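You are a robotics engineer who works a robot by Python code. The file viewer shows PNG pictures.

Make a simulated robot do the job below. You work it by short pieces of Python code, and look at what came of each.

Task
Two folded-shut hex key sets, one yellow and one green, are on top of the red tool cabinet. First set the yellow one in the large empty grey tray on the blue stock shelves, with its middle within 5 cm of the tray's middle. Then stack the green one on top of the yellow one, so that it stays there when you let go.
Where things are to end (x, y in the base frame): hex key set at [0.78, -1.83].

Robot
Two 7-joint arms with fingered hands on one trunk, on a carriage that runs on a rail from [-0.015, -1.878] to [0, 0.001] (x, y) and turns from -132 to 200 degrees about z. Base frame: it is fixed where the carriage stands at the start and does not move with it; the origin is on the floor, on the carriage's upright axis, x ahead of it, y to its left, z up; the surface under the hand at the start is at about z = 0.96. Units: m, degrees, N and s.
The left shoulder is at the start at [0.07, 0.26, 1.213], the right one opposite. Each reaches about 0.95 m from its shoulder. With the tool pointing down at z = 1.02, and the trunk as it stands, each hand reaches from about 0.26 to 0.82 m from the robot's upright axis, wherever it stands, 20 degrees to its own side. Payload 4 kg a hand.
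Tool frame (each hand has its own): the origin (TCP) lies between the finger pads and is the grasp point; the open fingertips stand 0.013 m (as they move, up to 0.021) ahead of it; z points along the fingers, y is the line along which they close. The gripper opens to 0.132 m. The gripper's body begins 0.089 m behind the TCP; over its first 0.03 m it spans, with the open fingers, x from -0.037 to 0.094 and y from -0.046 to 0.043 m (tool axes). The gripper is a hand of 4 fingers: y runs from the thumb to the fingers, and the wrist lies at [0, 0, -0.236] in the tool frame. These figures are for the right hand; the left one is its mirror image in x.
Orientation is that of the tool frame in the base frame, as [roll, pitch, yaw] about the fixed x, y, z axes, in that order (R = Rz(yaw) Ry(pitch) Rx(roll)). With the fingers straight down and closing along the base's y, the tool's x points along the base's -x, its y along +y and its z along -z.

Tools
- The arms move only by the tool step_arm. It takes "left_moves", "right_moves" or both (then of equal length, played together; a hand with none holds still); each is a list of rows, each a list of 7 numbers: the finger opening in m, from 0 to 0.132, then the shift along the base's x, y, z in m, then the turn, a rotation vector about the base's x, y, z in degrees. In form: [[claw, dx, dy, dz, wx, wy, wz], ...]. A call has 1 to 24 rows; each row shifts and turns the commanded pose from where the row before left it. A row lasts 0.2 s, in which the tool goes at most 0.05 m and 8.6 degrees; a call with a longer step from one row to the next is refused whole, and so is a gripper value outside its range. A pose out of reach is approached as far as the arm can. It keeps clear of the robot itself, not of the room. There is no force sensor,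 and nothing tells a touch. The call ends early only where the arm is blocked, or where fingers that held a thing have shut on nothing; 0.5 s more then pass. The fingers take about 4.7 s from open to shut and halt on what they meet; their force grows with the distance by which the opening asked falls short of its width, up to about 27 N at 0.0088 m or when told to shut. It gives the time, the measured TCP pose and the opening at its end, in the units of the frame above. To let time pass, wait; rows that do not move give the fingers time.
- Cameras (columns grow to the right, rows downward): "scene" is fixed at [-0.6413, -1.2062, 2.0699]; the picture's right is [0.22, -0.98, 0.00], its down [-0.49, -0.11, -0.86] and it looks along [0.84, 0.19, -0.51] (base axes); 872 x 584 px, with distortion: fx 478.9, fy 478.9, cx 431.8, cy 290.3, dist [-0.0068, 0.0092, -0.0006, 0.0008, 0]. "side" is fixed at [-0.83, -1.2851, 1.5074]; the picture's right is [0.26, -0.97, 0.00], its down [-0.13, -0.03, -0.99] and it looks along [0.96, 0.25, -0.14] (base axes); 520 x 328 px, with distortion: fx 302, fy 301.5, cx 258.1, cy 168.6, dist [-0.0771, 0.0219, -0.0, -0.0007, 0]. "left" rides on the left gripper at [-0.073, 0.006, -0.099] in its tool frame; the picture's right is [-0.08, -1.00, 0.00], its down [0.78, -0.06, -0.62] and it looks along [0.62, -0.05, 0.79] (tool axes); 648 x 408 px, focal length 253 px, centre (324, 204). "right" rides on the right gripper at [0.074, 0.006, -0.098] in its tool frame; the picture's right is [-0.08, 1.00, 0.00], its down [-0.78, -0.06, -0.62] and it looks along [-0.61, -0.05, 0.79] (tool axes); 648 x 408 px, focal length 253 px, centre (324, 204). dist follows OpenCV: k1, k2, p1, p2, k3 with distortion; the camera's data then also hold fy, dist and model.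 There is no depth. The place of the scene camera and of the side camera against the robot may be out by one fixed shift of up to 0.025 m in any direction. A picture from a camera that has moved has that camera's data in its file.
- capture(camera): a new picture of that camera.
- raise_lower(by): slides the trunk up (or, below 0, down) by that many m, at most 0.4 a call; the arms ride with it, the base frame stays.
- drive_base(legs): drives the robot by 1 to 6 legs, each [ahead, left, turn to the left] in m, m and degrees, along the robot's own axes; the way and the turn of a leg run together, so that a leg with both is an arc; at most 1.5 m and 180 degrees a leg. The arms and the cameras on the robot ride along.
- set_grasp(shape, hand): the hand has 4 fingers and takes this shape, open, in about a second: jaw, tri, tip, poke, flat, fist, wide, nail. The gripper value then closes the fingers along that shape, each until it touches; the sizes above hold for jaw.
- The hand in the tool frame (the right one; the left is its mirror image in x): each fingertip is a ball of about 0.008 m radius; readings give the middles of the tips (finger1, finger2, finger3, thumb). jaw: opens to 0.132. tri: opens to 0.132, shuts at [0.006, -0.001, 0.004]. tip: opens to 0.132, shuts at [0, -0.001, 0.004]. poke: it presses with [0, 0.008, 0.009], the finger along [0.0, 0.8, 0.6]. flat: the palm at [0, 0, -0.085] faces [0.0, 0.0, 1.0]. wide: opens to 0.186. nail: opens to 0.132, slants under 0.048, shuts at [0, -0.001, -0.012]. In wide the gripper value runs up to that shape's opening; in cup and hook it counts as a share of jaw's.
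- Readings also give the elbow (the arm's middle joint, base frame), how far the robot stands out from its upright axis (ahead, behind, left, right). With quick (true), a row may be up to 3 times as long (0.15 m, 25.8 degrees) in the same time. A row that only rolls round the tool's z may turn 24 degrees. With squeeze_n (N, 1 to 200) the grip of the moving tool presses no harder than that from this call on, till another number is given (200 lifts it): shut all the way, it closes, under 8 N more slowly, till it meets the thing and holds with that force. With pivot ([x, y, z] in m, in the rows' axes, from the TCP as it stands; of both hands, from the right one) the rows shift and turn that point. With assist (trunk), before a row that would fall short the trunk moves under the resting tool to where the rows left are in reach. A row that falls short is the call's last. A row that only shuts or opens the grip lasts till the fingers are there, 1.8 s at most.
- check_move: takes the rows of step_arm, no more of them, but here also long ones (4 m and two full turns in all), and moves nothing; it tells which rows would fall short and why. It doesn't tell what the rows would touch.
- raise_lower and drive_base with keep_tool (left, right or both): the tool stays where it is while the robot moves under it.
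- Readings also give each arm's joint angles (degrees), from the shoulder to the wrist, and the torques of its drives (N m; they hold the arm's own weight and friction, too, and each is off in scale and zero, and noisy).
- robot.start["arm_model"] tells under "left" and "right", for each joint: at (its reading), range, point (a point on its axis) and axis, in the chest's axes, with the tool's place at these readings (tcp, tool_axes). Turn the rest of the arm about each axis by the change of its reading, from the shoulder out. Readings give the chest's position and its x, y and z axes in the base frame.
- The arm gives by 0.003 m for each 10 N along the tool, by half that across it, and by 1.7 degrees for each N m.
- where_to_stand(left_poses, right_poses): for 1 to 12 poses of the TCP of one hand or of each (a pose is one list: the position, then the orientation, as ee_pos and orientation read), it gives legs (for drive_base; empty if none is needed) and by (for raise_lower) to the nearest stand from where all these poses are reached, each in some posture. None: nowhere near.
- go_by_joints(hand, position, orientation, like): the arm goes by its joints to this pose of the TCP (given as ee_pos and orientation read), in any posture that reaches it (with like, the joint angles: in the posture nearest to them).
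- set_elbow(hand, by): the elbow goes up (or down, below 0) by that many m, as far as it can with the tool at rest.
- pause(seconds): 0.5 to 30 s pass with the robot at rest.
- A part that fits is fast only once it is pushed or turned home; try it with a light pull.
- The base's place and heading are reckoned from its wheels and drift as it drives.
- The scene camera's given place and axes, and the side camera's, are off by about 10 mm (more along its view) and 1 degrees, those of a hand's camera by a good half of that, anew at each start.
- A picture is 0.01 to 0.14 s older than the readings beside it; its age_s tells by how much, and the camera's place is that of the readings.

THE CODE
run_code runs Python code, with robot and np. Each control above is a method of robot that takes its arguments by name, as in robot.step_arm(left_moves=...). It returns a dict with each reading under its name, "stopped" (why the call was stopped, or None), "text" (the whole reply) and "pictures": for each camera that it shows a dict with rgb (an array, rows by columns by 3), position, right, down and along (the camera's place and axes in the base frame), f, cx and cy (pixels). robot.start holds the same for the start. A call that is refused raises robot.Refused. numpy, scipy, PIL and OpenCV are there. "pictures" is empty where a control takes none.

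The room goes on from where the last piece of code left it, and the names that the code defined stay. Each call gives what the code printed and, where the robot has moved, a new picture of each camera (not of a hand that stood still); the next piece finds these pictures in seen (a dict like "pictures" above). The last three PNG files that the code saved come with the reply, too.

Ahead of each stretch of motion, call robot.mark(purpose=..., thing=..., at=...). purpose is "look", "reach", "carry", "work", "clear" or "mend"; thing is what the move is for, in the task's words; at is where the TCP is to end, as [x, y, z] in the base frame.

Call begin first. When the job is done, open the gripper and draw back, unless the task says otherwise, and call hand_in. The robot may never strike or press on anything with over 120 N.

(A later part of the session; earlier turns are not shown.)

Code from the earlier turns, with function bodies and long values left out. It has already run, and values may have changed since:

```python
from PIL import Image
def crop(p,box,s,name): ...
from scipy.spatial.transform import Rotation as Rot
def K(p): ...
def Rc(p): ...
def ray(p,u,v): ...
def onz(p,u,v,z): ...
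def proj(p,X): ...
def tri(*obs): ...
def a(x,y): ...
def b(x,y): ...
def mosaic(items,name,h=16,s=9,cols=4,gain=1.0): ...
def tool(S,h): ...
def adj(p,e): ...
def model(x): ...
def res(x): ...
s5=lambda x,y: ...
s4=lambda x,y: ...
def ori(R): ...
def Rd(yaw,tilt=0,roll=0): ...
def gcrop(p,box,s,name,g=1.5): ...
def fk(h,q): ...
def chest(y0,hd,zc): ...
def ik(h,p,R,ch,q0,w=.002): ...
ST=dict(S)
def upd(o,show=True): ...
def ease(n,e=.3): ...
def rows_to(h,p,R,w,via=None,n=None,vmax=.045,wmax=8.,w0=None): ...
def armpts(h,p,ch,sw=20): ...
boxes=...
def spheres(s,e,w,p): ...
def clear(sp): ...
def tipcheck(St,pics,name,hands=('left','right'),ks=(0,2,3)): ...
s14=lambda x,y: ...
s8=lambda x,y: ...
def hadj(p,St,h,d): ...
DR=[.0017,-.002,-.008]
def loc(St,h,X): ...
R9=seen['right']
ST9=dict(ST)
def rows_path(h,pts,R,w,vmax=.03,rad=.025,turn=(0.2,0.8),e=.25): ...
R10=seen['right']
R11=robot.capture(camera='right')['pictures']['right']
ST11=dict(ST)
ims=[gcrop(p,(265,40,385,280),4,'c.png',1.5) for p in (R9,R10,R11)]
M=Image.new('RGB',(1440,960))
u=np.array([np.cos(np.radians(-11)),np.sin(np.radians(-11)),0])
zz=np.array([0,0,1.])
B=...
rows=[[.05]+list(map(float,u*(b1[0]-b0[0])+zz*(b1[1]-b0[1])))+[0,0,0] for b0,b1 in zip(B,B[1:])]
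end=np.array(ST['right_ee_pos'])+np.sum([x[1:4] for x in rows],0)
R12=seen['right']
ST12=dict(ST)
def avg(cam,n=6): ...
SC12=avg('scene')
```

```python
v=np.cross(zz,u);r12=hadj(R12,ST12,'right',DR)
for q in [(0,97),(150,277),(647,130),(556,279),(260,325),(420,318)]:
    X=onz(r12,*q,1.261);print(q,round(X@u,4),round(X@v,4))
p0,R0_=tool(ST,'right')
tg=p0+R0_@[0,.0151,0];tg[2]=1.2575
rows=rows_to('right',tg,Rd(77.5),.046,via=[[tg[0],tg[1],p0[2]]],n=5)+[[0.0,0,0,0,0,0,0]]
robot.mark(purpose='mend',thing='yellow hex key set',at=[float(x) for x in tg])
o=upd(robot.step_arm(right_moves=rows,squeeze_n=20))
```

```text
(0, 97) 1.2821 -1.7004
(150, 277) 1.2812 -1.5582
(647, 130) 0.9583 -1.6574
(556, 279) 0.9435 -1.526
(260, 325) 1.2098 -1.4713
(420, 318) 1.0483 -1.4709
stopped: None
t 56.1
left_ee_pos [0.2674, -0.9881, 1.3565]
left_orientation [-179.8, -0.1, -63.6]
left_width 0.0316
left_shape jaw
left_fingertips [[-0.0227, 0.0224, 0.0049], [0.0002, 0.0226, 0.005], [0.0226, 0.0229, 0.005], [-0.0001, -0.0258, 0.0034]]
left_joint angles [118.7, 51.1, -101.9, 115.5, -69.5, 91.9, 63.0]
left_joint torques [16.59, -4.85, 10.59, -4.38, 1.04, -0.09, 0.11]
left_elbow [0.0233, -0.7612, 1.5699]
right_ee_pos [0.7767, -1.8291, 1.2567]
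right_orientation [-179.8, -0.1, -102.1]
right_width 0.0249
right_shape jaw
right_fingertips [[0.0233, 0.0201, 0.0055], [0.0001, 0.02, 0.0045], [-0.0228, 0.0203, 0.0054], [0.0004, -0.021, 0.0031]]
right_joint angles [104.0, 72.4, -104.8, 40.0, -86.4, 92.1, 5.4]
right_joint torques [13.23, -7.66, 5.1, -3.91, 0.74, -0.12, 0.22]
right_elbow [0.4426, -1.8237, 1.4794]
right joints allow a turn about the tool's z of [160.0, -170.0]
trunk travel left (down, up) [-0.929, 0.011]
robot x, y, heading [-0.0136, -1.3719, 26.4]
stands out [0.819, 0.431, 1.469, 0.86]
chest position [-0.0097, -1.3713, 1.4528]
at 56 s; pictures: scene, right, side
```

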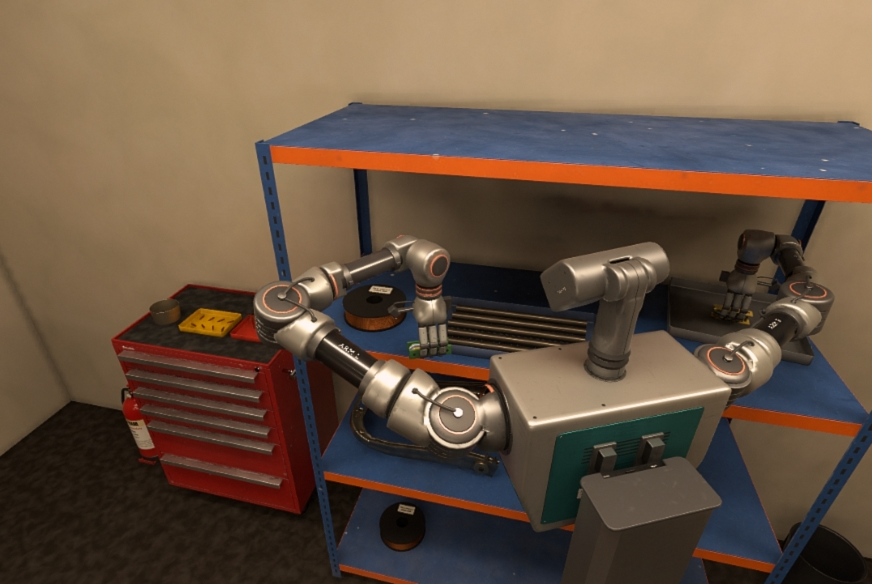

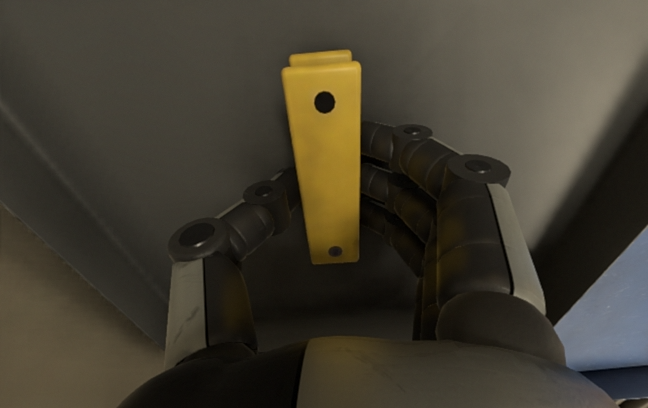

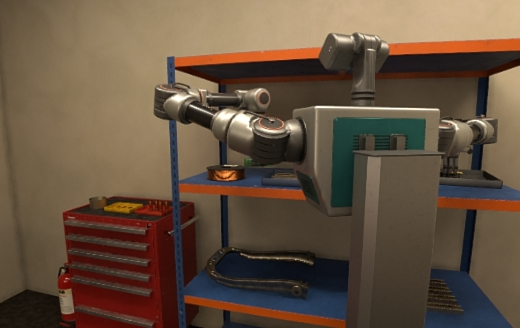

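```python
R13=seen['right'];ST13=dict(ST)
TC=1.111*u-1.651*v;ZF=1.2322;print('tray centre',TC)
def rows_from(h,poses,ws):
    p,R=tool(ST,h);out=[]
    for (p1,R1_),w in zip(poses,ws):
        out.append([float(w)]+[float(x) for x in np.r_[p1-p,Rot.from_matrix(R1_@R.T).as_rotvec(degrees=True)]]);p,R=p1,R1_
    return out
e_t=np.array([.006,-.0138,.0225]);p0,R0_=tool(ST,'right')
E0=p0+R0_@e_t;E1=TC-.004*u-.02*v;E1[2]=ZF+.002+.0005
s=np.r_[0,np.cumsum(ease(15)),1]
lift=np.r_[.005,.01,.013,np.full(10,.014),.012,.008,.003,0]
poses=[]
for si,li in zip(s,lift):
    R=Rd(77.9+(169-77.9)*si,0,-40*si**2);poses.append((E0+(E1-E0)*si-.02*u*np.sin(np.pi*si)+zz*li-R@e_t,R))
rows=rows_from('right',poses,[0]*len(poses))
print(np.round([np.linalg.norm(x[4:]) for x in rows],1))
ch=chest(-1.372,26.4,1.4528);q=np.array(ST['right_joint angles'])
for p,R in poses[::2]:
    q,e,pts=ik('right',p,R,ch,q);print(q.round(),round(e,3),pts[3])
print(robot.check_move(right_moves=rows)['text'])
```

```text
tray centre [ 0.7756 -1.8327  0.    ]
[0.2 1.3 3.9 6.  7.4 7.9 8.1 8.2 8.5 8.7 9.  9.3 9.  7.6 5.1 1.8 0. ]
[ 105.   73. -105.   40.  -87.   93.    5.] 0.0 [ 0.4451 -1.824   1.4803]
[ 106.   74. -105.   42.  -88.   94.    1.] 0.0 [ 0.4406 -1.8287  1.4824]
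[ 107.   75. -105.   43.  -89.   96.  -12.] 0.0 [ 0.4349 -1.8348  1.4822]
[ 107.   74. -106.   42.  -90.   99.  -28.] 0.0 [ 0.4399 -1.8292  1.4848]
[ 108.   70. -108.   39.  -93.  102.  -44.] 0.0 [ 0.4539 -1.8126  1.4902]
[ 108.   66. -111.   38.  -99.  104.  -58.] 0.0 [ 0.4683 -1.793   1.4962]
[ 109.   64. -116.   43. -106.  103.  -67.] 0.0 [ 0.475  -1.7823  1.5014]
[ 110.   64. -119.   50. -112.  101.  -70.] 0.0 [ 0.4748 -1.7824  1.502 ]
[ 109.   64. -120.   52. -113.  101.  -70.] 0.0 [ 0.4753 -1.7824  1.4993]
every row is in reach
right fingertips at the last pose, as now bent (base frame): [[0.783, -1.87, 1.271], [0.761, -1.865, 1.271], [0.738, -1.861, 1.271], [0.767, -1.833, 1.246]]
at 56 s; pictures: scene, side
```

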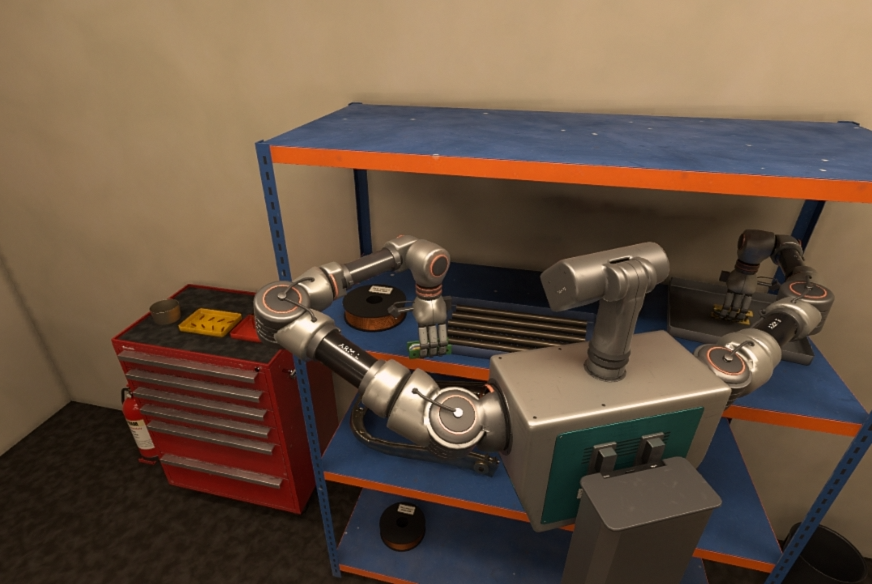

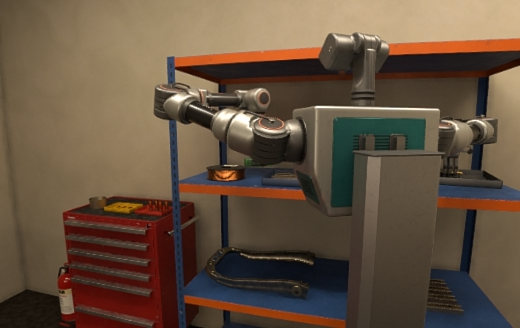

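```python
s=np.r_[0,np.cumsum(ease(17)),1]
lift=np.r_[.005,.01,.013,np.full(12,.014),.012,.008,.003,0]
poses=[]
for si,li in zip(s,lift):
    R=Rd(77.9+(169-77.9)*si,0,-40*si**2);poses.append((E0+(E1-E0)*si-.02*u*np.sin(np.pi*si)+zz*li-R@e_t,R))
rows=rows_from('right',poses,[0]*len(poses))
robot.mark(purpose='mend',thing='yellow hex key set',at=[float(x) for x in poses[-1][0]])
o=upd(robot.step_arm(right_moves=rows))
p0,R0_=tool(ST,'right');print(poses[-1][0],'edge',p0+R0_@e_t,[p0+R0_@t for t in np.array(ST['right_fingertips'])])
```

```text
stopped: None
t 60.2
left_ee_pos [0.2676, -0.9883, 1.3565]
left_orientation [-179.8, -0.1, -63.6]
left_width 0.0316
left_shape jaw
left_fingertips [[-0.0227, 0.0224, 0.0049], [0.0002, 0.0226, 0.005], [0.0226, 0.0229, 0.005], [-0.0001, -0.0258, 0.0034]]
left_joint angles [118.7, 51.1, -101.9, 115.5, -69.5, 92.0, 63.0]
left_joint torques [16.46, -4.74, 9.63, -4.27, 1.03, -0.08, 0.04]
left_elbow [0.0233, -0.7612, 1.5699]
right_ee_pos [0.7644, -1.8477, 1.2614]
right_orientation [139.9, -0.1, -11.3]
right_width 0.0252
right_shape jaw
right_fingertips [[0.0229, 0.0194, 0.005], [0.0003, 0.0196, 0.0048], [-0.0224, 0.0196, 0.0046], [0.0004, -0.021, 0.0031]]
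right_joint angles [109.0, 63.1, -120.2, 50.3, -112.5, 100.3, -70.0]
right_joint torques [17.62, -9.13, 5.46, -5.58, -0.05, 0.07, 0.28]
right_elbow [0.4756, -1.7806, 1.4985]
right joints allow a turn about the tool's z of [240.0, -100.0]
trunk travel left (down, up) [-0.929, 0.011]
robot x, y, heading [-0.0136, -1.3719, 26.4]
stands out [0.819, 0.431, 1.469, 0.815]
chest position [-0.0095, -1.3715, 1.4525]
[ 0.7627 -1.8466  1.2608] edge [ 0.7696 -1.8527  1.2353] [array([ 0.7833, -1.8699,  1.2701]), array([ 0.7611, -1.8655,  1.2704]), array([ 0.7389, -1.8609,  1.2705]), array([ 0.7676, -1.834 ,  1.2455])]
at 60 s; pictures: scene, right, side
```

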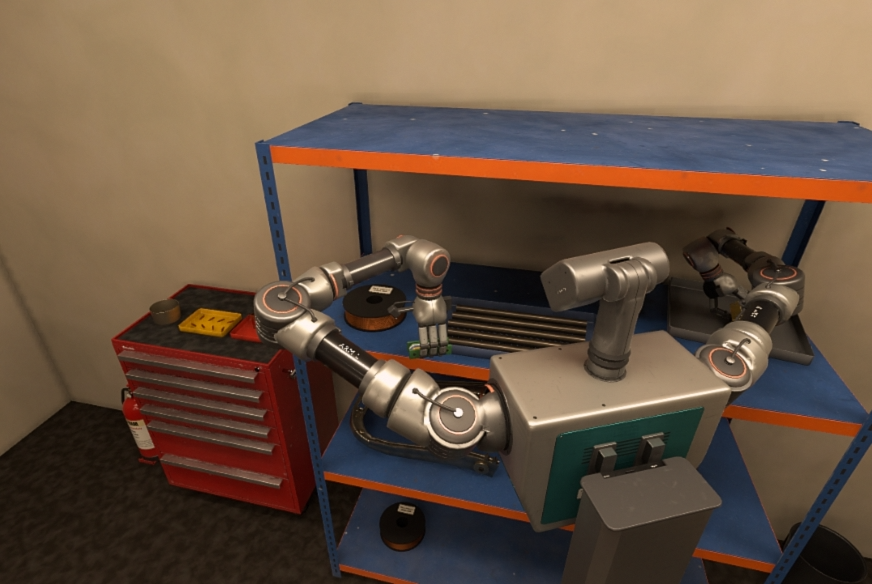

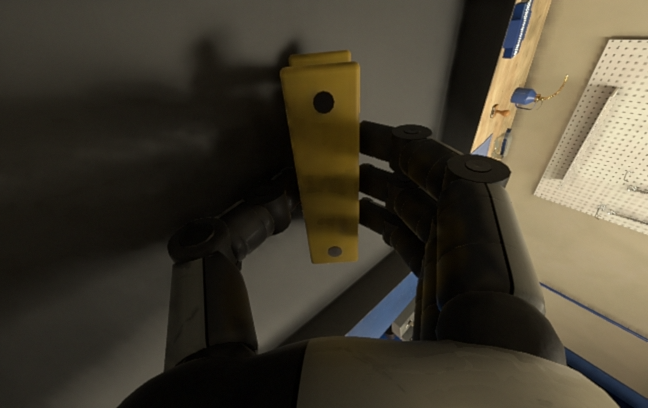

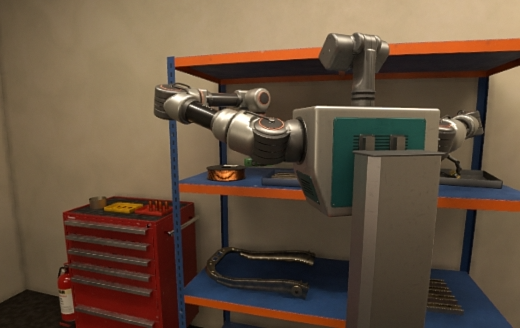

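```python
R14=seen['right'];ST14=dict(ST)
p0,R0_=tool(ST,'right');E=p0+R0_@e_t
ft=lambda w:np.array([0,w/2+.008,.005])
F0=p0+R0_@ft(.027);print('finger rel. edge',(F0-E)@v,F0[2]-ZF)
poses=[];ws=[]
for i in range(1,9):
    w=.027+.004*i;F=F0+v*(.001+.0005*i);zt=.0125+.0006*i
    be=np.degrees(np.arcsin((F[2]-ZF-zt+.0013)/(w+.018)))
    R=Rd(168.7,0,-be);poses.append((F-R@ft(w),R));ws.append(w)
F1=F;b1=be
for i in range(1,5):
    F=F1+v*.0045*i+zz*.0013*i;R=Rd(168.7,0,-(b1-1.5*i));poses.append((F-R@ft(w),R));ws.append(w)
rows=[[.027,0,0,0,0,0,0]]+rows_from('right',poses,ws)
print(np.array(rows),(F-E)@v,F[2]-ZF)
ck=robot.check_move(right_moves=rows)['text'];print(ck)
robot.mark(purpose='mend',thing='yellow hex key set',at=[float(x) for x in poses[-1][0]])
if ck.startswith('every row'): o=upd(robot.step_arm(right_moves=rows))
```

```text
finger rel. edge -0.015697600464045065 0.039224035767778886
[[ 0.027   0.      0.      0.      0.      0.      0.    ]
 [ 0.031   0.0008  0.004   0.001   5.9687 -1.0908  0.0053]
 [ 0.035   0.0005  0.0027  0.0004  3.5576 -0.7109  0.    ]
 [ 0.039   0.0005  0.0026  0.0004  2.9552 -0.5905 -0.    ]
 [ 0.043   0.0005  0.0026  0.0004  2.5034 -0.5002  0.    ]
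 [ 0.047   0.0005  0.0026  0.0003  2.1534 -0.4303 -0.    ]
 [ 0.051   0.0005  0.0026  0.0003  1.8753 -0.3747 -0.    ]
 [ 0.055   0.0005  0.0025  0.0003  1.65   -0.3297  0.    ]
 [ 0.059   0.0005  0.0025  0.0003  1.4645 -0.2926 -0.    ]
 [ 0.059   0.0009  0.0046  0.0023  1.4709 -0.2939 -0.    ]
 [ 0.059   0.0009  0.0045  0.0023  1.4709 -0.2939  0.    ]
 [ 0.059   0.0009  0.0045  0.0023  1.4709 -0.2939 -0.    ]
 [ 0.059   0.0009  0.0045  0.0023  1.4709 -0.2939 -0.    ]] 0.007302399535954946 0.04442403576777898
every row is in reach
right fingertips at the last pose, as now bent (base frame): [[0.791, -1.83, 1.273], [0.769, -1.826, 1.273], [0.746, -1.822, 1.273], [0.776, -1.787, 1.267]]
stopped: None
t 63.3
left_ee_pos [0.2674, -0.988, 1.3564]
left_orientation [-179.8, -0.1, -63.6]
left_width 0.0316
left_shape jaw
left_fingertips [[-0.0227, 0.0224, 0.0049], [0.0002, 0.0226, 0.005], [0.0226, 0.0229, 0.005], [-0.0001, -0.0258, 0.0034]]
left_joint angles [118.7, 51.1, -101.9, 115.5, -69.5, 92.0, 63.0]
left_joint torques [16.38, -5.14, 9.93, -5.04, 0.98, -0.09, 0.14]
left_elbow [0.0233, -0.7612, 1.5699]
right_ee_pos [0.7729, -1.8055, 1.275]
right_orientation [168.4, -0.2, -11.1]
right_width 0.0584
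right_shape jaw
right_fingertips [[0.0231, 0.0367, 0.0055], [-0.0002, 0.037, 0.0049], [-0.0224, 0.037, 0.0052], [-0.0003, -0.0393, 0.0027]]
right_joint angles [109.7, 69.6, -109.7, 47.8, -95.5, 96.3, -76.4]
right_joint torques [15.01, -8.65, 5.62, -4.0, 0.52, -0.05, 0.26]
right_elbow [0.4521, -1.811, 1.4928]
right joints allow a turn about the tool's z of [240.0, -90.0]
trunk travel left (down, up) [-0.929, 0.011]
robot x, y, heading [-0.0136, -1.3719, 26.4]
stands out [0.819, 0.431, 1.469, 0.808]
chest position [-0.0096, -1.3712, 1.4525]
at 63 s; pictures: scene, right, side
```

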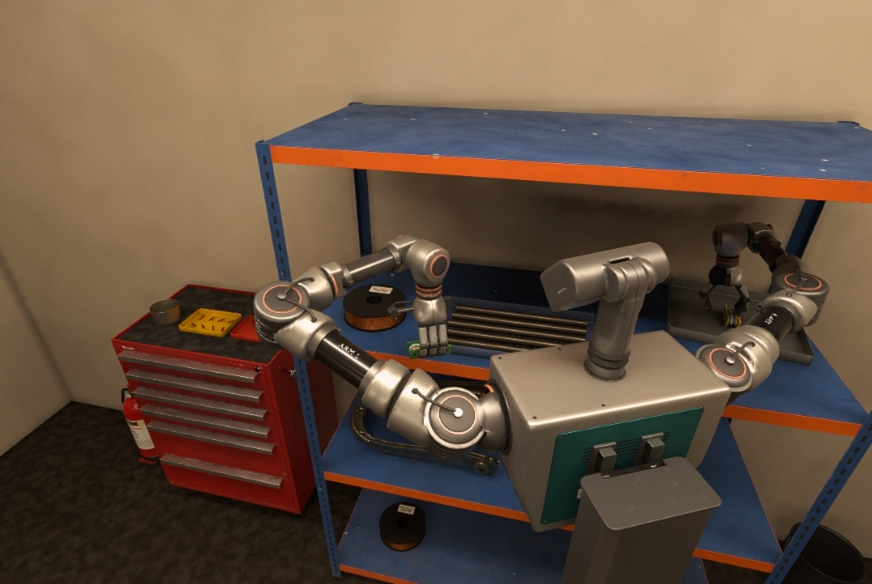

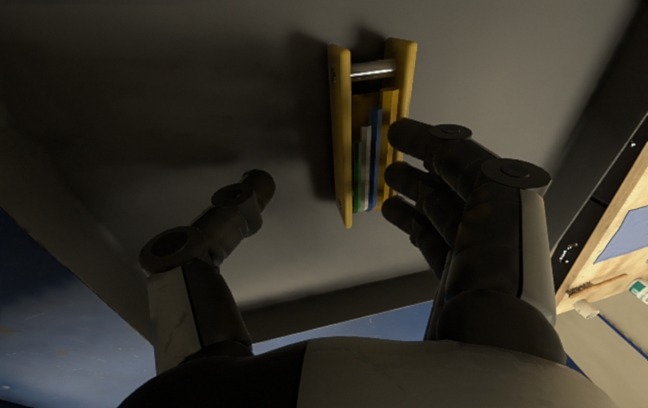

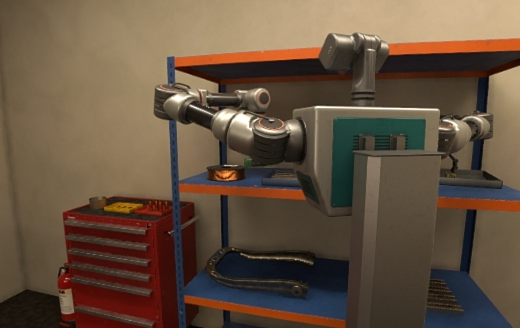

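```python
R15=seen['right'];ST15=dict(ST);r15=hadj(R15,ST15,'right',DR)
gcrop(R15,(310,25,440,240),5,'a.png',1.8)
q=[onz(r15,*c,ZF+.027) for c in [(346,49),(413,42),(349,227)]]
print(q,'centre',(q[1]+q[2])/2,'off',(q[1]+q[2])/2-TC,'az',np.degrees(np.arctan2(*(q[0]-q[2])[1::-1])))
for pc in ([.45,-.05],[.45,-.1],[.48,-.15],[.5,-.2],[.45,-.25],[.4,-.35]):
    out=[]
    for y0,hd in [(-1.372,h_) for h_ in range(26,-56,-4)]+[(-1.46,-54),(-1.56,-54)]:
        ch=chest(y0,hd,1.4525);p=ch[0]+ch[1]@[*pc,-.08];A=armpts('right',p,ch)
        sp=spheres(*A[:3],p);lo,hi=map(np.array,boxes['postR'])
        out.append(min(np.linalg.norm(np.maximum(0,np.maximum(lo-c,c-hi)))-rr for c,rr in sp))
    ch=chest(-1.372,26.4,1.4525);p1=ch[0]+ch[1]@[*pc,-.08];p0=np.array([.773,-1.8055,1.35])
    print(pc,p1,round(min(out),3),'elbow y on the way',min(armpts('right',p0+(p1-p0)*t,ch)[1][1] for t in np.linspace(0,1,11)))
```

```text
[array([ 0.8295, -1.8326,  1.2592]), array([ 0.8233, -1.8622,  1.2592]), array([ 0.7288, -1.8122,  1.2592])] centre [ 0.7761 -1.8372  1.2592] off [ 0.0005 -0.0045  1.2592] az -11.439604394958566
[0.45, -0.05] [ 0.4143 -1.2167  1.3725] 0.062 elbow y on the way -1.828987332160082
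[0.45, -0.1] [ 0.4366 -1.2615  1.3725] 0.097 elbow y on the way -1.8293242247318768
[0.48, -0.15] [ 0.4857 -1.2929  1.3725] 0.085 elbow y on the way -1.8255747974351657
[0.5, -0.2] [ 0.5258 -1.3288  1.3725] 0.075 elbow y on the way -1.8228099311890558
[0.45, -0.25] [ 0.5033 -1.3958  1.3725] 0.064 elbow y on the way -1.8318559700754795
[0.4, -0.35] [ 0.5029 -1.5076  1.3725] 0.057 elbow y on the way -1.847300038422302
at 63 s; pictures: a.png
```

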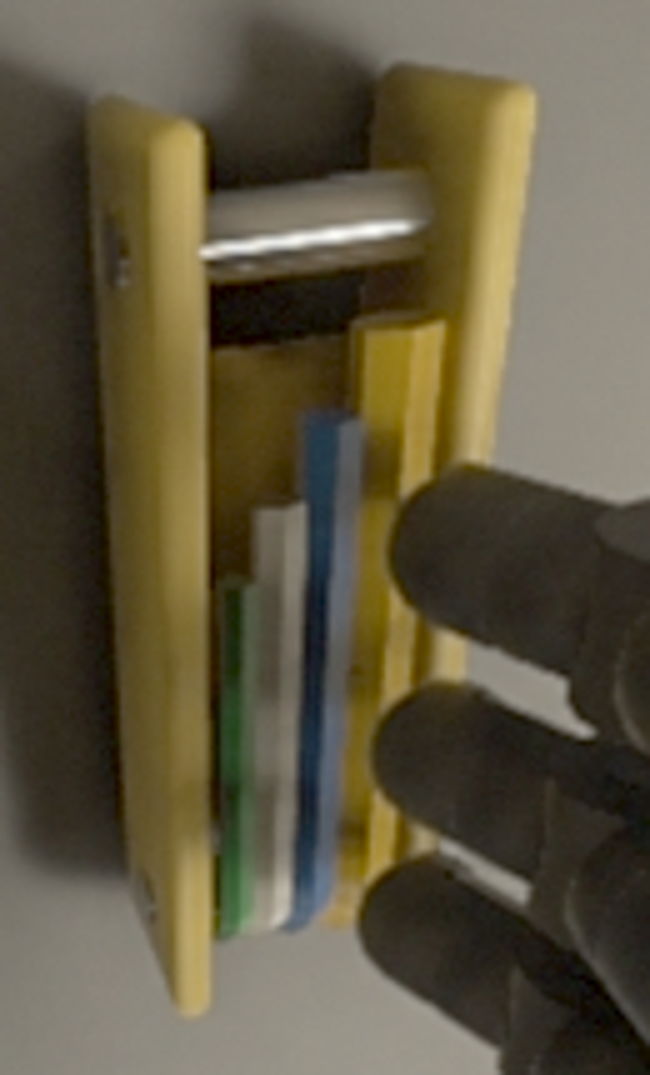

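```python
YC=np.array([.7761,-1.8372,ZF+.028])
tg=[.486,-1.293,1.355]
rows=rows_path('right',[[.77,-1.797,1.345],tg],Rd(169),.059,vmax=.046,rad=.04,turn=(.15,.6))
ck=robot.check_move(right_moves=rows)['text'];print(len(rows),ck)
robot.mark(purpose='clear',thing='yellow hex key set',at=tg)
if ck.startswith('every row'): o=upd(robot.step_arm(right_moves=rows))
c0=np.array(ST['chest position']);h0=ST['robot x, y, heading'][2]
for dy,dh in [(0,d_) for d_ in range(0,-81,-8)]+[(-.1,-80),(-.19,-80)]:
    Rz=Rot.from_euler('z',dh,degrees=True).as_matrix();out=[]
    for h,sg in (('left',1),('right',-1)):
        f=lambda X:c0+[0,dy,0]+Rz@(np.array(X)-c0)
        p=f(ST[h+'_ee_pos']);s=f(c0+Rot.from_euler('z',h0,degrees=True).apply([.07,.261*sg,0]))
        c=clear(spheres(s,f(ST[h+'_elbow']),p+[0,0,.236],p));out.append((round(c[0],3),c[1]))
    print(dy,round(h0+dh),out)
```

```text
17 every row is in reach
right fingertips at the last pose, as now bent (base frame): [[0.501, -1.335, 1.349], [0.479, -1.331, 1.349], [0.456, -1.326, 1.35], [0.493, -1.256, 1.352]]
stopped: None
t 67.2
left_ee_pos [0.2676, -0.9882, 1.3565]
left_orientation [-179.8, -0.1, -63.6]
left_width 0.0316
left_shape jaw
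left_fingertips [[-0.0227, 0.0224, 0.0049], [0.0002, 0.0226, 0.005], [0.0226, 0.0229, 0.005], [-0.0001, -0.0258, 0.0034]]
left_joint angles [118.8, 51.0, -101.8, 115.5, -69.5, 92.0, 63.0]
left_joint torques [15.73, -5.18, 10.1, -4.6, 0.97, -0.16, 0.09]
left_elbow [0.0233, -0.7612, 1.5699]
right_ee_pos [0.4849, -1.2939, 1.3553]
right_orientation [179.8, 0.2, -11.0]
right_width 0.0585
right_shape jaw
right_fingertips [[0.0231, 0.0367, 0.0055], [-0.0002, 0.037, 0.0049], [-0.0224, 0.037, 0.0052], [-0.0003, -0.0393, 0.0027]]
right_joint angles [114.6, 37.0, -100.7, 101.5, -69.8, 90.6, 10.0]
right_joint torques [18.11, -1.65, 6.95, -6.31, 0.73, -0.15, 0.26]
right_elbow [0.5162, -1.6242, 1.577]
right joints allow a turn about the tool's z of [180.0, -180.0]
trunk travel left (down, up) [-0.929, 0.011]
robot x, y, heading [-0.0136, -1.3719, 26.4]
stands out [0.819, 0.431, 1.469, 0.696]
chest position [-0.0093, -1.3715, 1.4513]
0 26 [(0.106, 'mid'), (0.07, 'mid')]
0 18 [(0.081, 'mid'), (0.07, 'mid')]
0 10 [(0.072, 'mid'), (0.07, 'mid')]
0 2 [(0.072, 'mid'), (0.07, 'mid')]
0 -6 [(0.072, 'mid'), (0.067, 'postR')]
0 -14 [(0.072, 'mid'), (0.07, 'mid')]
0 -22 [(0.072, 'mid'), (0.07, 'mid')]
0 -30 [(0.072, 'mid'), (0.076, 'mid')]
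0 -38 [(0.072, 'mid'), (0.099, 'mid')]
0 -46 [(0.072, 'mid'), (0.134, 'postR')]
0 -54 [(0.072, 'mid'), (0.163, 'postR')]
-0.1 -54 [(0.072, 'mid'), (0.121, 'postR')]
-0.19 -54 [(0.072, 'mid'), (0.115, 'postR')]
at 67 s; pictures: scene, right, side
```

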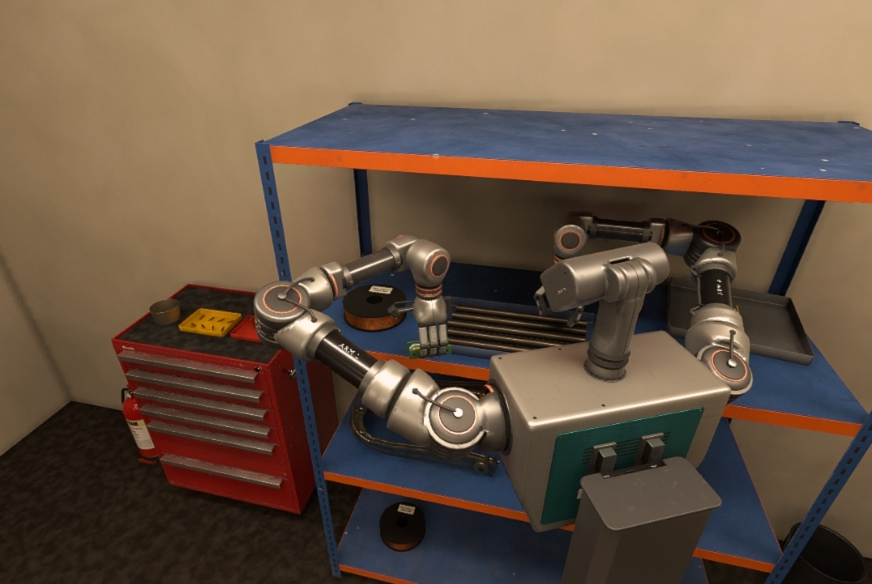

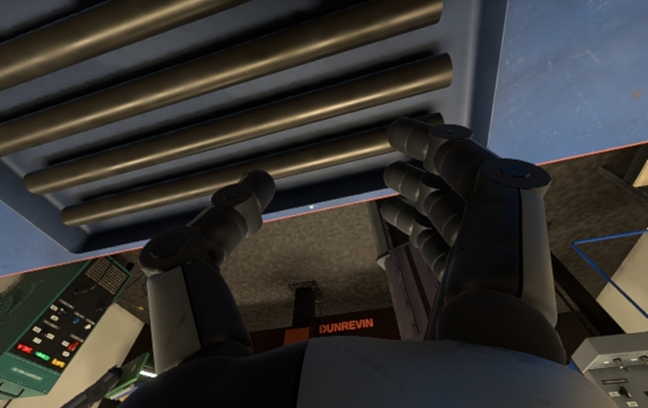

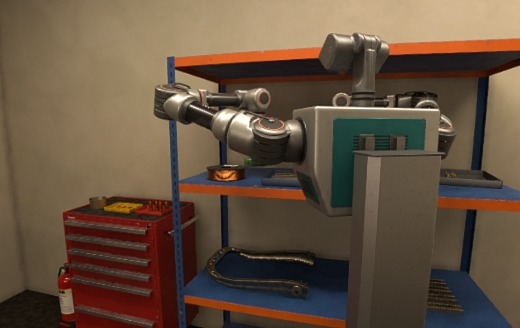

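```python
SC16=seen['scene']
hd=np.radians(-54);d=np.array([-.0015,-.19])
legs=[[0,0,-80.4],[float(d@[np.cos(hd),np.sin(hd)]),float(d@[-np.sin(hd),np.cos(hd)]),0]]
robot.mark(purpose='carry',thing='green hex key set',at=[.772,-1.836,1.279])
o=upd(robot.drive_base(legs=legs))
```

```text
stopped: None
t 72.7
left_ee_pos [0.4149, -1.7706, 1.3563]
left_orientation [-179.9, -0.1, -143.4]
left_width 0.0313
left_shape jaw
left_fingertips [[-0.0227, 0.0224, 0.0049], [0.0002, 0.0226, 0.005], [0.0237, 0.0243, 0.0061], [-0.0001, -0.0258, 0.0034]]
left_joint angles [118.7, 51.0, -101.8, 115.5, -69.4, 92.0, 63.0]
left_joint torques [15.96, -4.79, 9.93, -4.56, 1.09, 0.13, 0.14]
left_elbow [0.5901, -1.4865, 1.5701]
right_ee_pos [0.1527, -2.0383, 1.3532]
right_orientation [-180.0, 0.4, -90.6]
right_width 0.0585
right_shape jaw
right_fingertips [[0.0231, 0.0367, 0.0055], [-0.0002, 0.037, 0.0049], [-0.0224, 0.037, 0.0052], [-0.0003, -0.0393, 0.0027]]
right_joint angles [114.5, 37.1, -100.6, 101.6, -69.9, 90.5, 10.0]
right_joint torques [18.24, -1.29, 7.06, -6.13, 0.82, -0.12, 0.19]
right_elbow [-0.1699, -2.1262, 1.5778]
trunk travel left (down, up) [-0.928, 0.012]
robot x, y, heading [-0.011, -1.563, -53.3]
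stands out [0.585, 1.49, 1.166, 0.536]
chest position [-0.0129, -1.566, 1.4505]
at 73 s; pictures: scene, right, left, side
```

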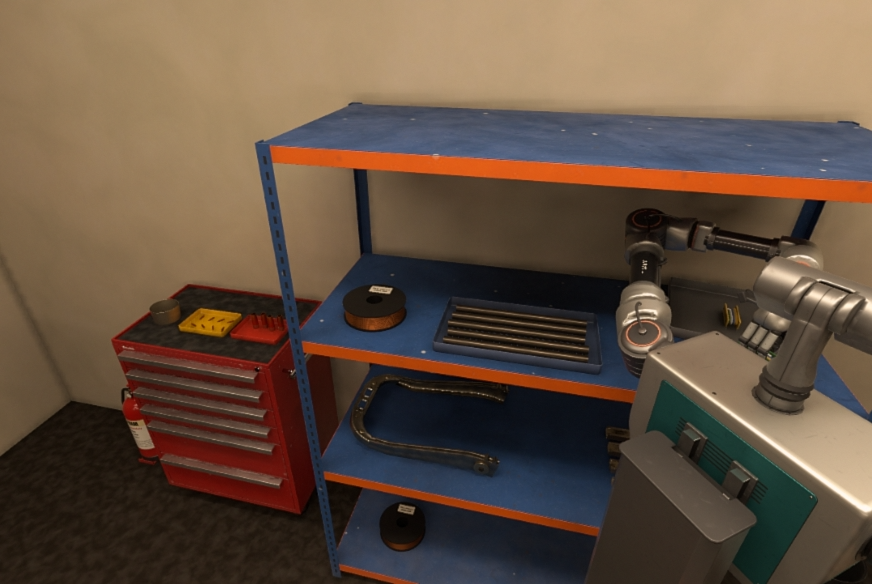

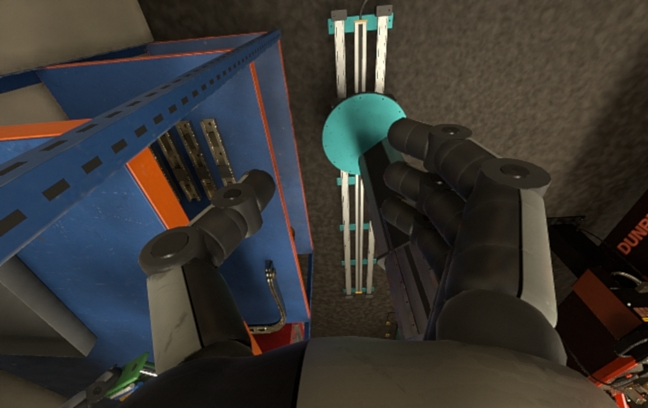

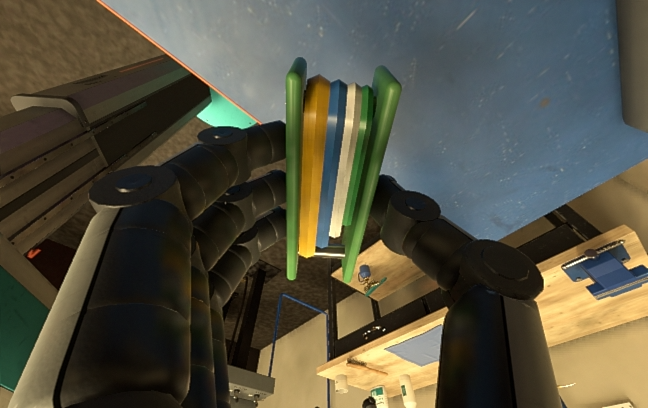

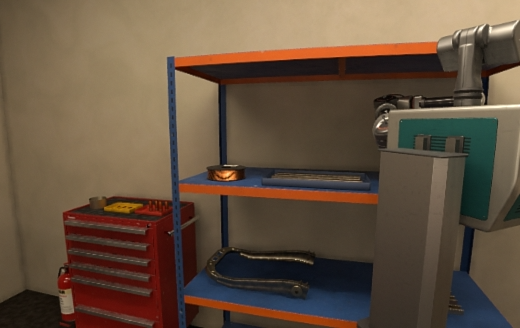

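```python
SC17=seen['scene'];L17=seen['left'];ST17=dict(ST)
tg=YC-.009*v;tg[2]=1.305
rows=rows_to('left',tg,Rd(78.6),0.0,via=[[.74,-1.84,1.335]],vmax=.03)
print(np.array(ST['left_ee_pos'])+np.cumsum([x[1:4] for x in rows],axis=0))
ck=robot.check_move(left_moves=rows)['text'];print(len(rows),ck)
robot.mark(purpose='carry',thing='green hex key set',at=[float(tg[0]),float(tg[1]),1.278])
if ck.startswith('every row'): o=upd(robot.step_arm(left_moves=rows))
```

```text
[[ 0.4196 -1.7716  1.356 ]
 [ 0.4333 -1.7745  1.3551]
 [ 0.4545 -1.779   1.3536]
 [ 0.4809 -1.7847  1.3517]
 [ 0.5097 -1.7908  1.3494]
 [ 0.5387 -1.797   1.347 ]
 [ 0.5677 -1.8031  1.3443]
 [ 0.5966 -1.8092  1.3414]
 [ 0.6255 -1.8154  1.3382]
 [ 0.6544 -1.8214  1.3346]
 [ 0.6832 -1.8275  1.3305]
 [ 0.7117 -1.8334  1.3255]
 [ 0.7376 -1.8388  1.3198]
 [ 0.758  -1.8429  1.3136]
 [ 0.7705 -1.8453  1.3078]
 [ 0.7744 -1.846   1.305 ]]
16 every row is in reach
left fingertips at the last pose, as now bent (base frame): [[0.756, -1.815, 1.3], [0.752, -1.838, 1.3], [0.746, -1.86, 1.299], [0.799, -1.847, 1.303]]
stopped: None
t 76.4
left_ee_pos [0.775, -1.8414, 1.3049]
left_orientation [-179.8, 0.1, -101.4]
left_width 0.0312
left_shape jaw
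left_fingertips [[-0.0227, 0.0224, 0.0049], [0.0002, 0.0226, 0.005], [0.0237, 0.0243, 0.0061], [-0.0001, -0.0258, 0.0034]]
left_joint angles [104.6, 41.2, -108.0, 39.9, -76.9, 93.1, 39.4]
left_joint torques [24.62, -4.1, 8.0, -3.13, 0.95, -0.13, 0.11]
left_elbow [0.5932, -1.5655, 1.5156]
right_ee_pos [0.1525, -2.0369, 1.3553]
right_orientation [-180.0, 0.2, -90.5]
right_width 0.0585
right_shape jaw
right_fingertips [[0.0231, 0.0367, 0.0055], [-0.0002, 0.037, 0.0049], [-0.0224, 0.037, 0.0052], [-0.0003, -0.0393, 0.0027]]
right_joint angles [114.6, 37.1, -100.6, 101.6, -69.8, 90.6, 10.0]
right_joint torques [18.14, -0.95, 6.9, -6.3, 0.72, -0.12, 0.2]
right_elbow [-0.1699, -2.1262, 1.5778]
left joints allow a turn about the tool's z of [210.0, -130.0]
trunk travel left (down, up) [-0.928, 0.012]
robot x, y, heading [-0.011, -1.5629, -53.3]
stands out [0.751, 1.489, 1.166, 0.534]
chest position [-0.012, -1.5625, 1.4497]
at 76 s; pictures: scene, left, side
```

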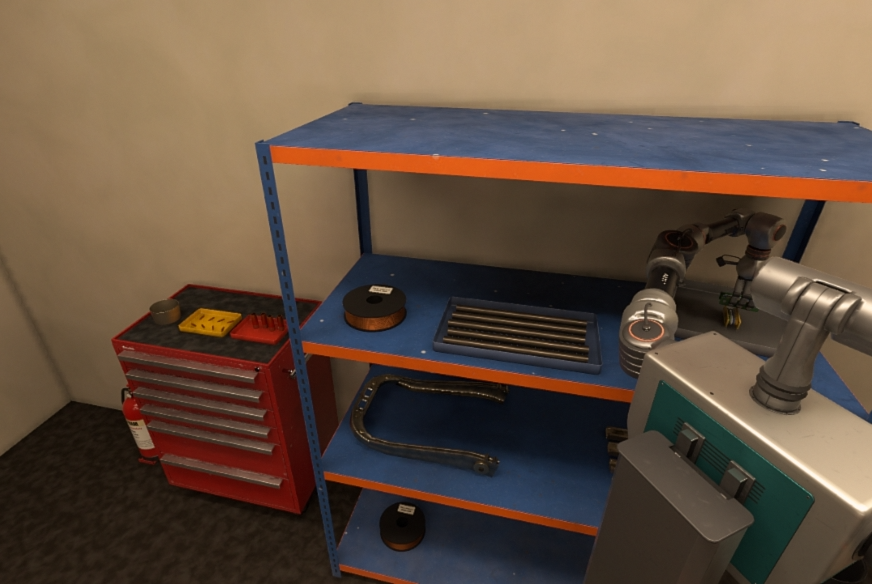

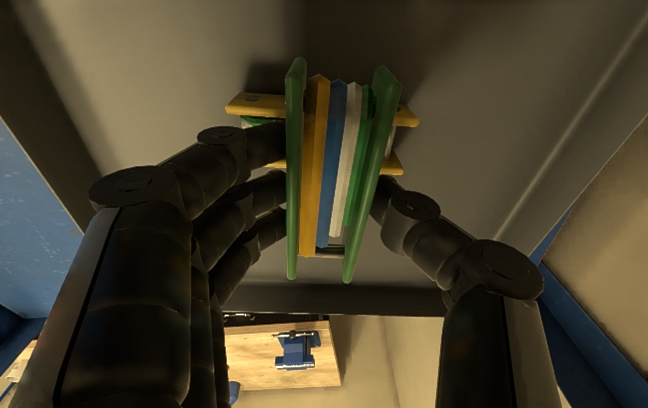

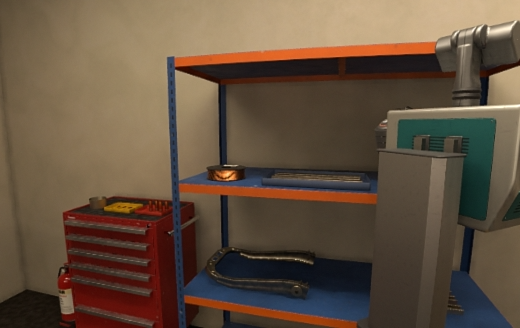

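```python
L18=avg('left',4);ST18=dict(ST)
gcrop(L18,(210,45,440,295),5,'a.png',1.5)
gcrop(avg('scene'),(695,270,775,340),14,'b.png',1.7)
DL=[.003,0,.005];l18=hadj(L18,ST18,'left',DL);p0,R0_=tool(ST,'left')
zg=p0[2]+(.988-.9777)
g=[loc(ST,'left',onz(l18,*c,zg-.001)) for c in [(291.5,72),(393,81),(291,281),(347.3,283.5)]]
print('green',g,np.mean(g,0))
for z in (1.256,1.259,1.262):
    y=[loc(ST,'left',onz(l18,*c,z)) for c in [(225,108),(419,122),(403.5,171.5)]]
    print(z,'yellow',y,'len',np.linalg.norm(y[0]-y[1]),(y[0]+y[2])/2)
for q in [(0,115),(92,245),(648,113),(533,255),(230,313),(440,317)]:
    X=onz(l18,*q,1.261);print(q,round(X@u,4),round(X@v,4))
```

```text
green [array([-0.0536,  0.0157, -0.0093]), array([-0.0535, -0.0161, -0.0092]), array([ 0.0533,  0.016 , -0.0094]), array([ 0.0533, -0.0161, -0.0093])] [-0.0001 -0.0001 -0.0093]
1.256 yellow [array([-0.0214,  0.0585,  0.0487]), array([-0.022 , -0.0519,  0.0491]), array([ 0.0111, -0.0519,  0.0491])] len 0.11048127394787013 [-0.0051  0.0033  0.0489]
1.259 yellow [array([-0.0224,  0.0575,  0.0457]), array([-0.023 , -0.0507,  0.0461]), array([ 0.0094, -0.0507,  0.0461])] len 0.10818904893667847 [-0.0065  0.0034  0.0459]
1.262 yellow [array([-0.0234,  0.0564,  0.0427]), array([-0.024 , -0.0495,  0.0431]), array([ 0.0078, -0.0495,  0.0431])] len 0.10589682392548659 [-0.0078  0.0035  0.0429]
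(0, 115) 0.9326 -1.6486
(92, 245) 0.9324 -1.7517
(648, 113) 1.2862 -1.6226
(533, 255) 1.2907 -1.7395
(230, 313) 1.0256 -1.8489
(440, 317) 1.2486 -1.8425
at 76 s; pictures: a.png, b.png
```

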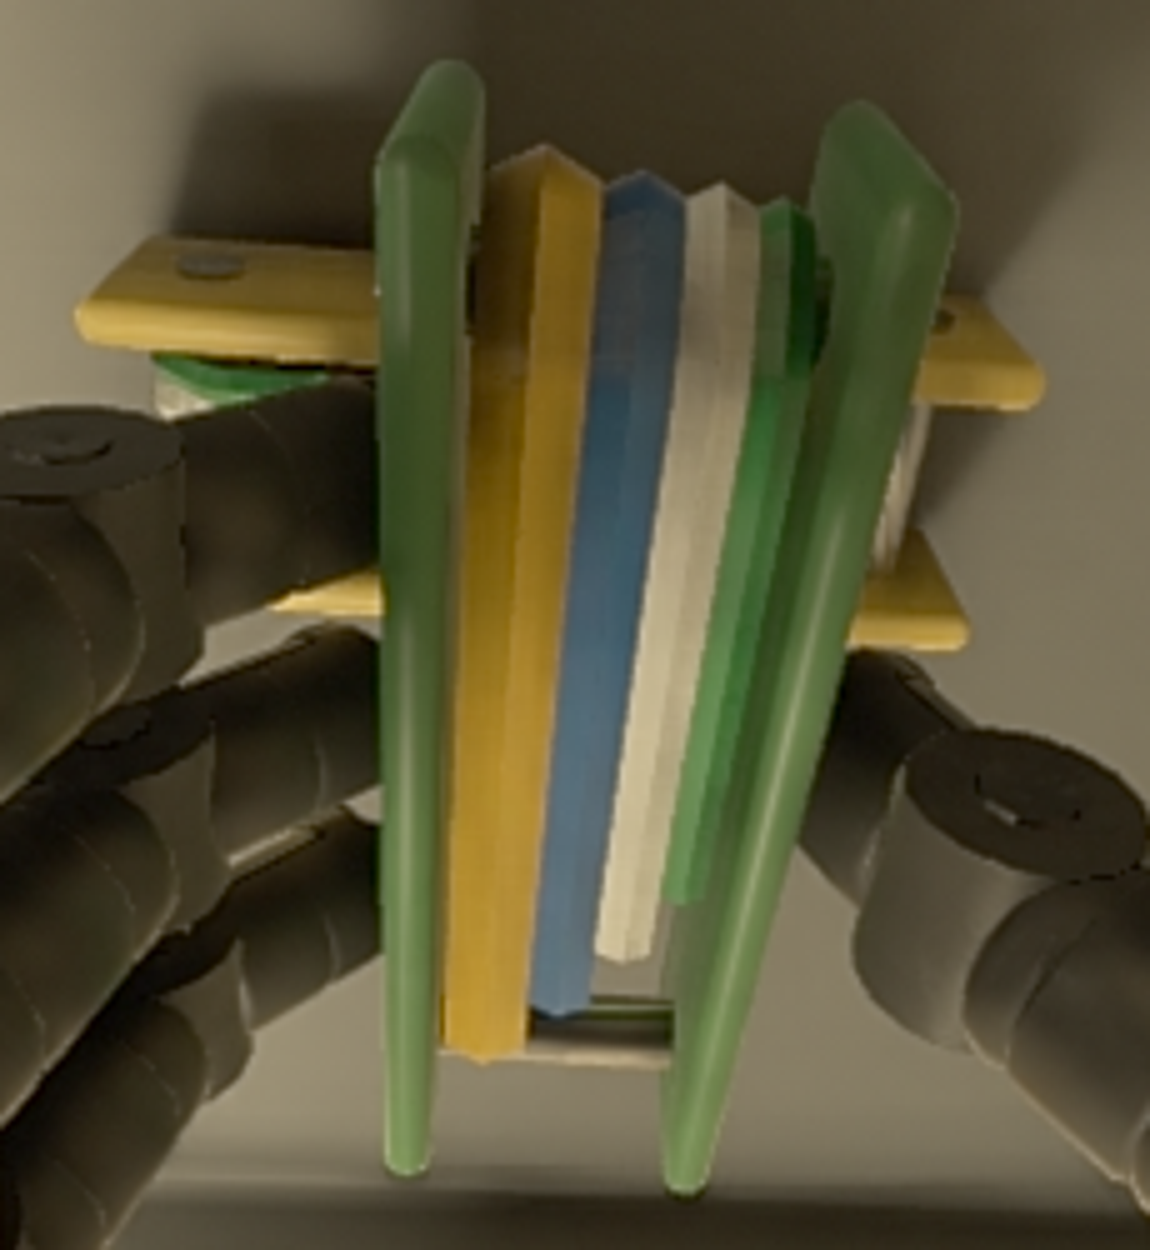

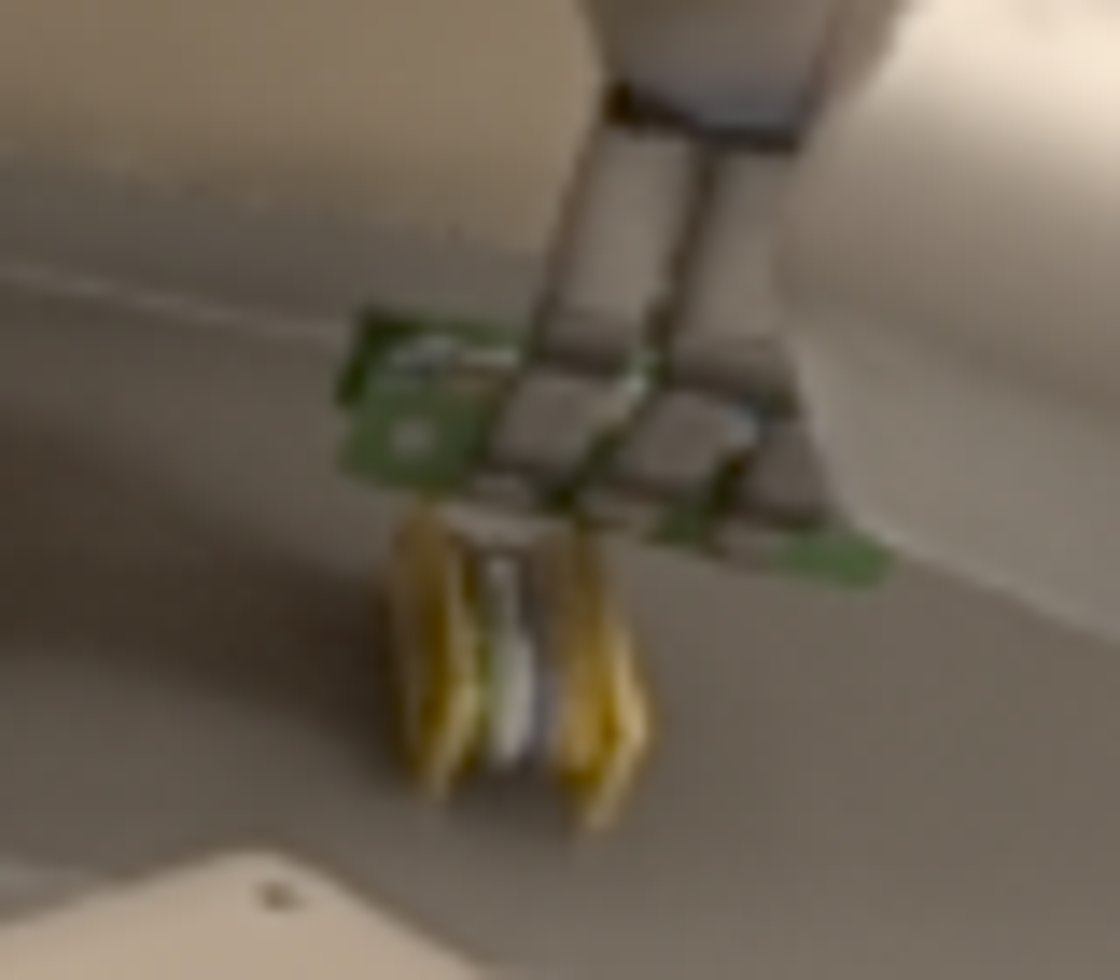

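```python
tg=p0+R0_@[.0005,.003,0];tg[2]=1.2778
rows=rows_to('left',tg,None,0.0,n=5)
robot.mark(purpose='carry',thing='green hex key set',at=[float(x) for x in tg])
o=upd(robot.step_arm(left_moves=rows))
L19=robot.capture(camera='left')['pictures']['left'];ST19=dict(ST)
gcrop(L19,(190,45,460,295),4.5,'a.png',1.5)
gcrop(avg('scene'),(695,275,775,340),14,'b.png',1.7)
```

```text
stopped: None
t 77.7
left_ee_pos [0.7712, -1.841, 1.2804]
left_orientation [-179.8, 0.0, -101.4]
left_width 0.0314
left_shape jaw
left_fingertips [[-0.0227, 0.0224, 0.0049], [0.0002, 0.0226, 0.005], [0.0232, 0.023, 0.0062], [-0.0001, -0.0258, 0.0034]]
left_joint angles [102.6, 42.5, -107.8, 42.7, -77.1, 90.6, 40.9]
left_joint torques [20.74, -4.27, 7.63, -2.72, 0.96, 0.11, 0.1]
left_elbow [0.5962, -1.5577, 1.506]
right_ee_pos [0.1522, -2.0371, 1.3556]
right_orientation [-179.9, 0.2, -90.5]
right_width 0.0585
right_shape jaw
right_fingertips [[0.0231, 0.0367, 0.0055], [-0.0002, 0.037, 0.0049], [-0.0224, 0.037, 0.0052], [-0.0003, -0.0393, 0.0027]]
right_joint angles [114.6, 37.1, -100.6, 101.6, -69.8, 90.6, 10.0]
right_joint torques [17.97, -1.57, 6.79, -5.9, 0.69, -0.15, 0.24]
right_elbow [-0.1699, -2.1262, 1.5778]
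left joints allow a turn about the tool's z of [210.0, -130.0]
trunk travel left (down, up) [-0.928, 0.012]
robot x, y, heading [-0.011, -1.5628, -53.3]
stands out [0.748, 1.489, 1.166, 0.534]
chest position [-0.0131, -1.5627, 1.4494]
at 78 s; pictures: scene, left, side, a.png, b.png
```

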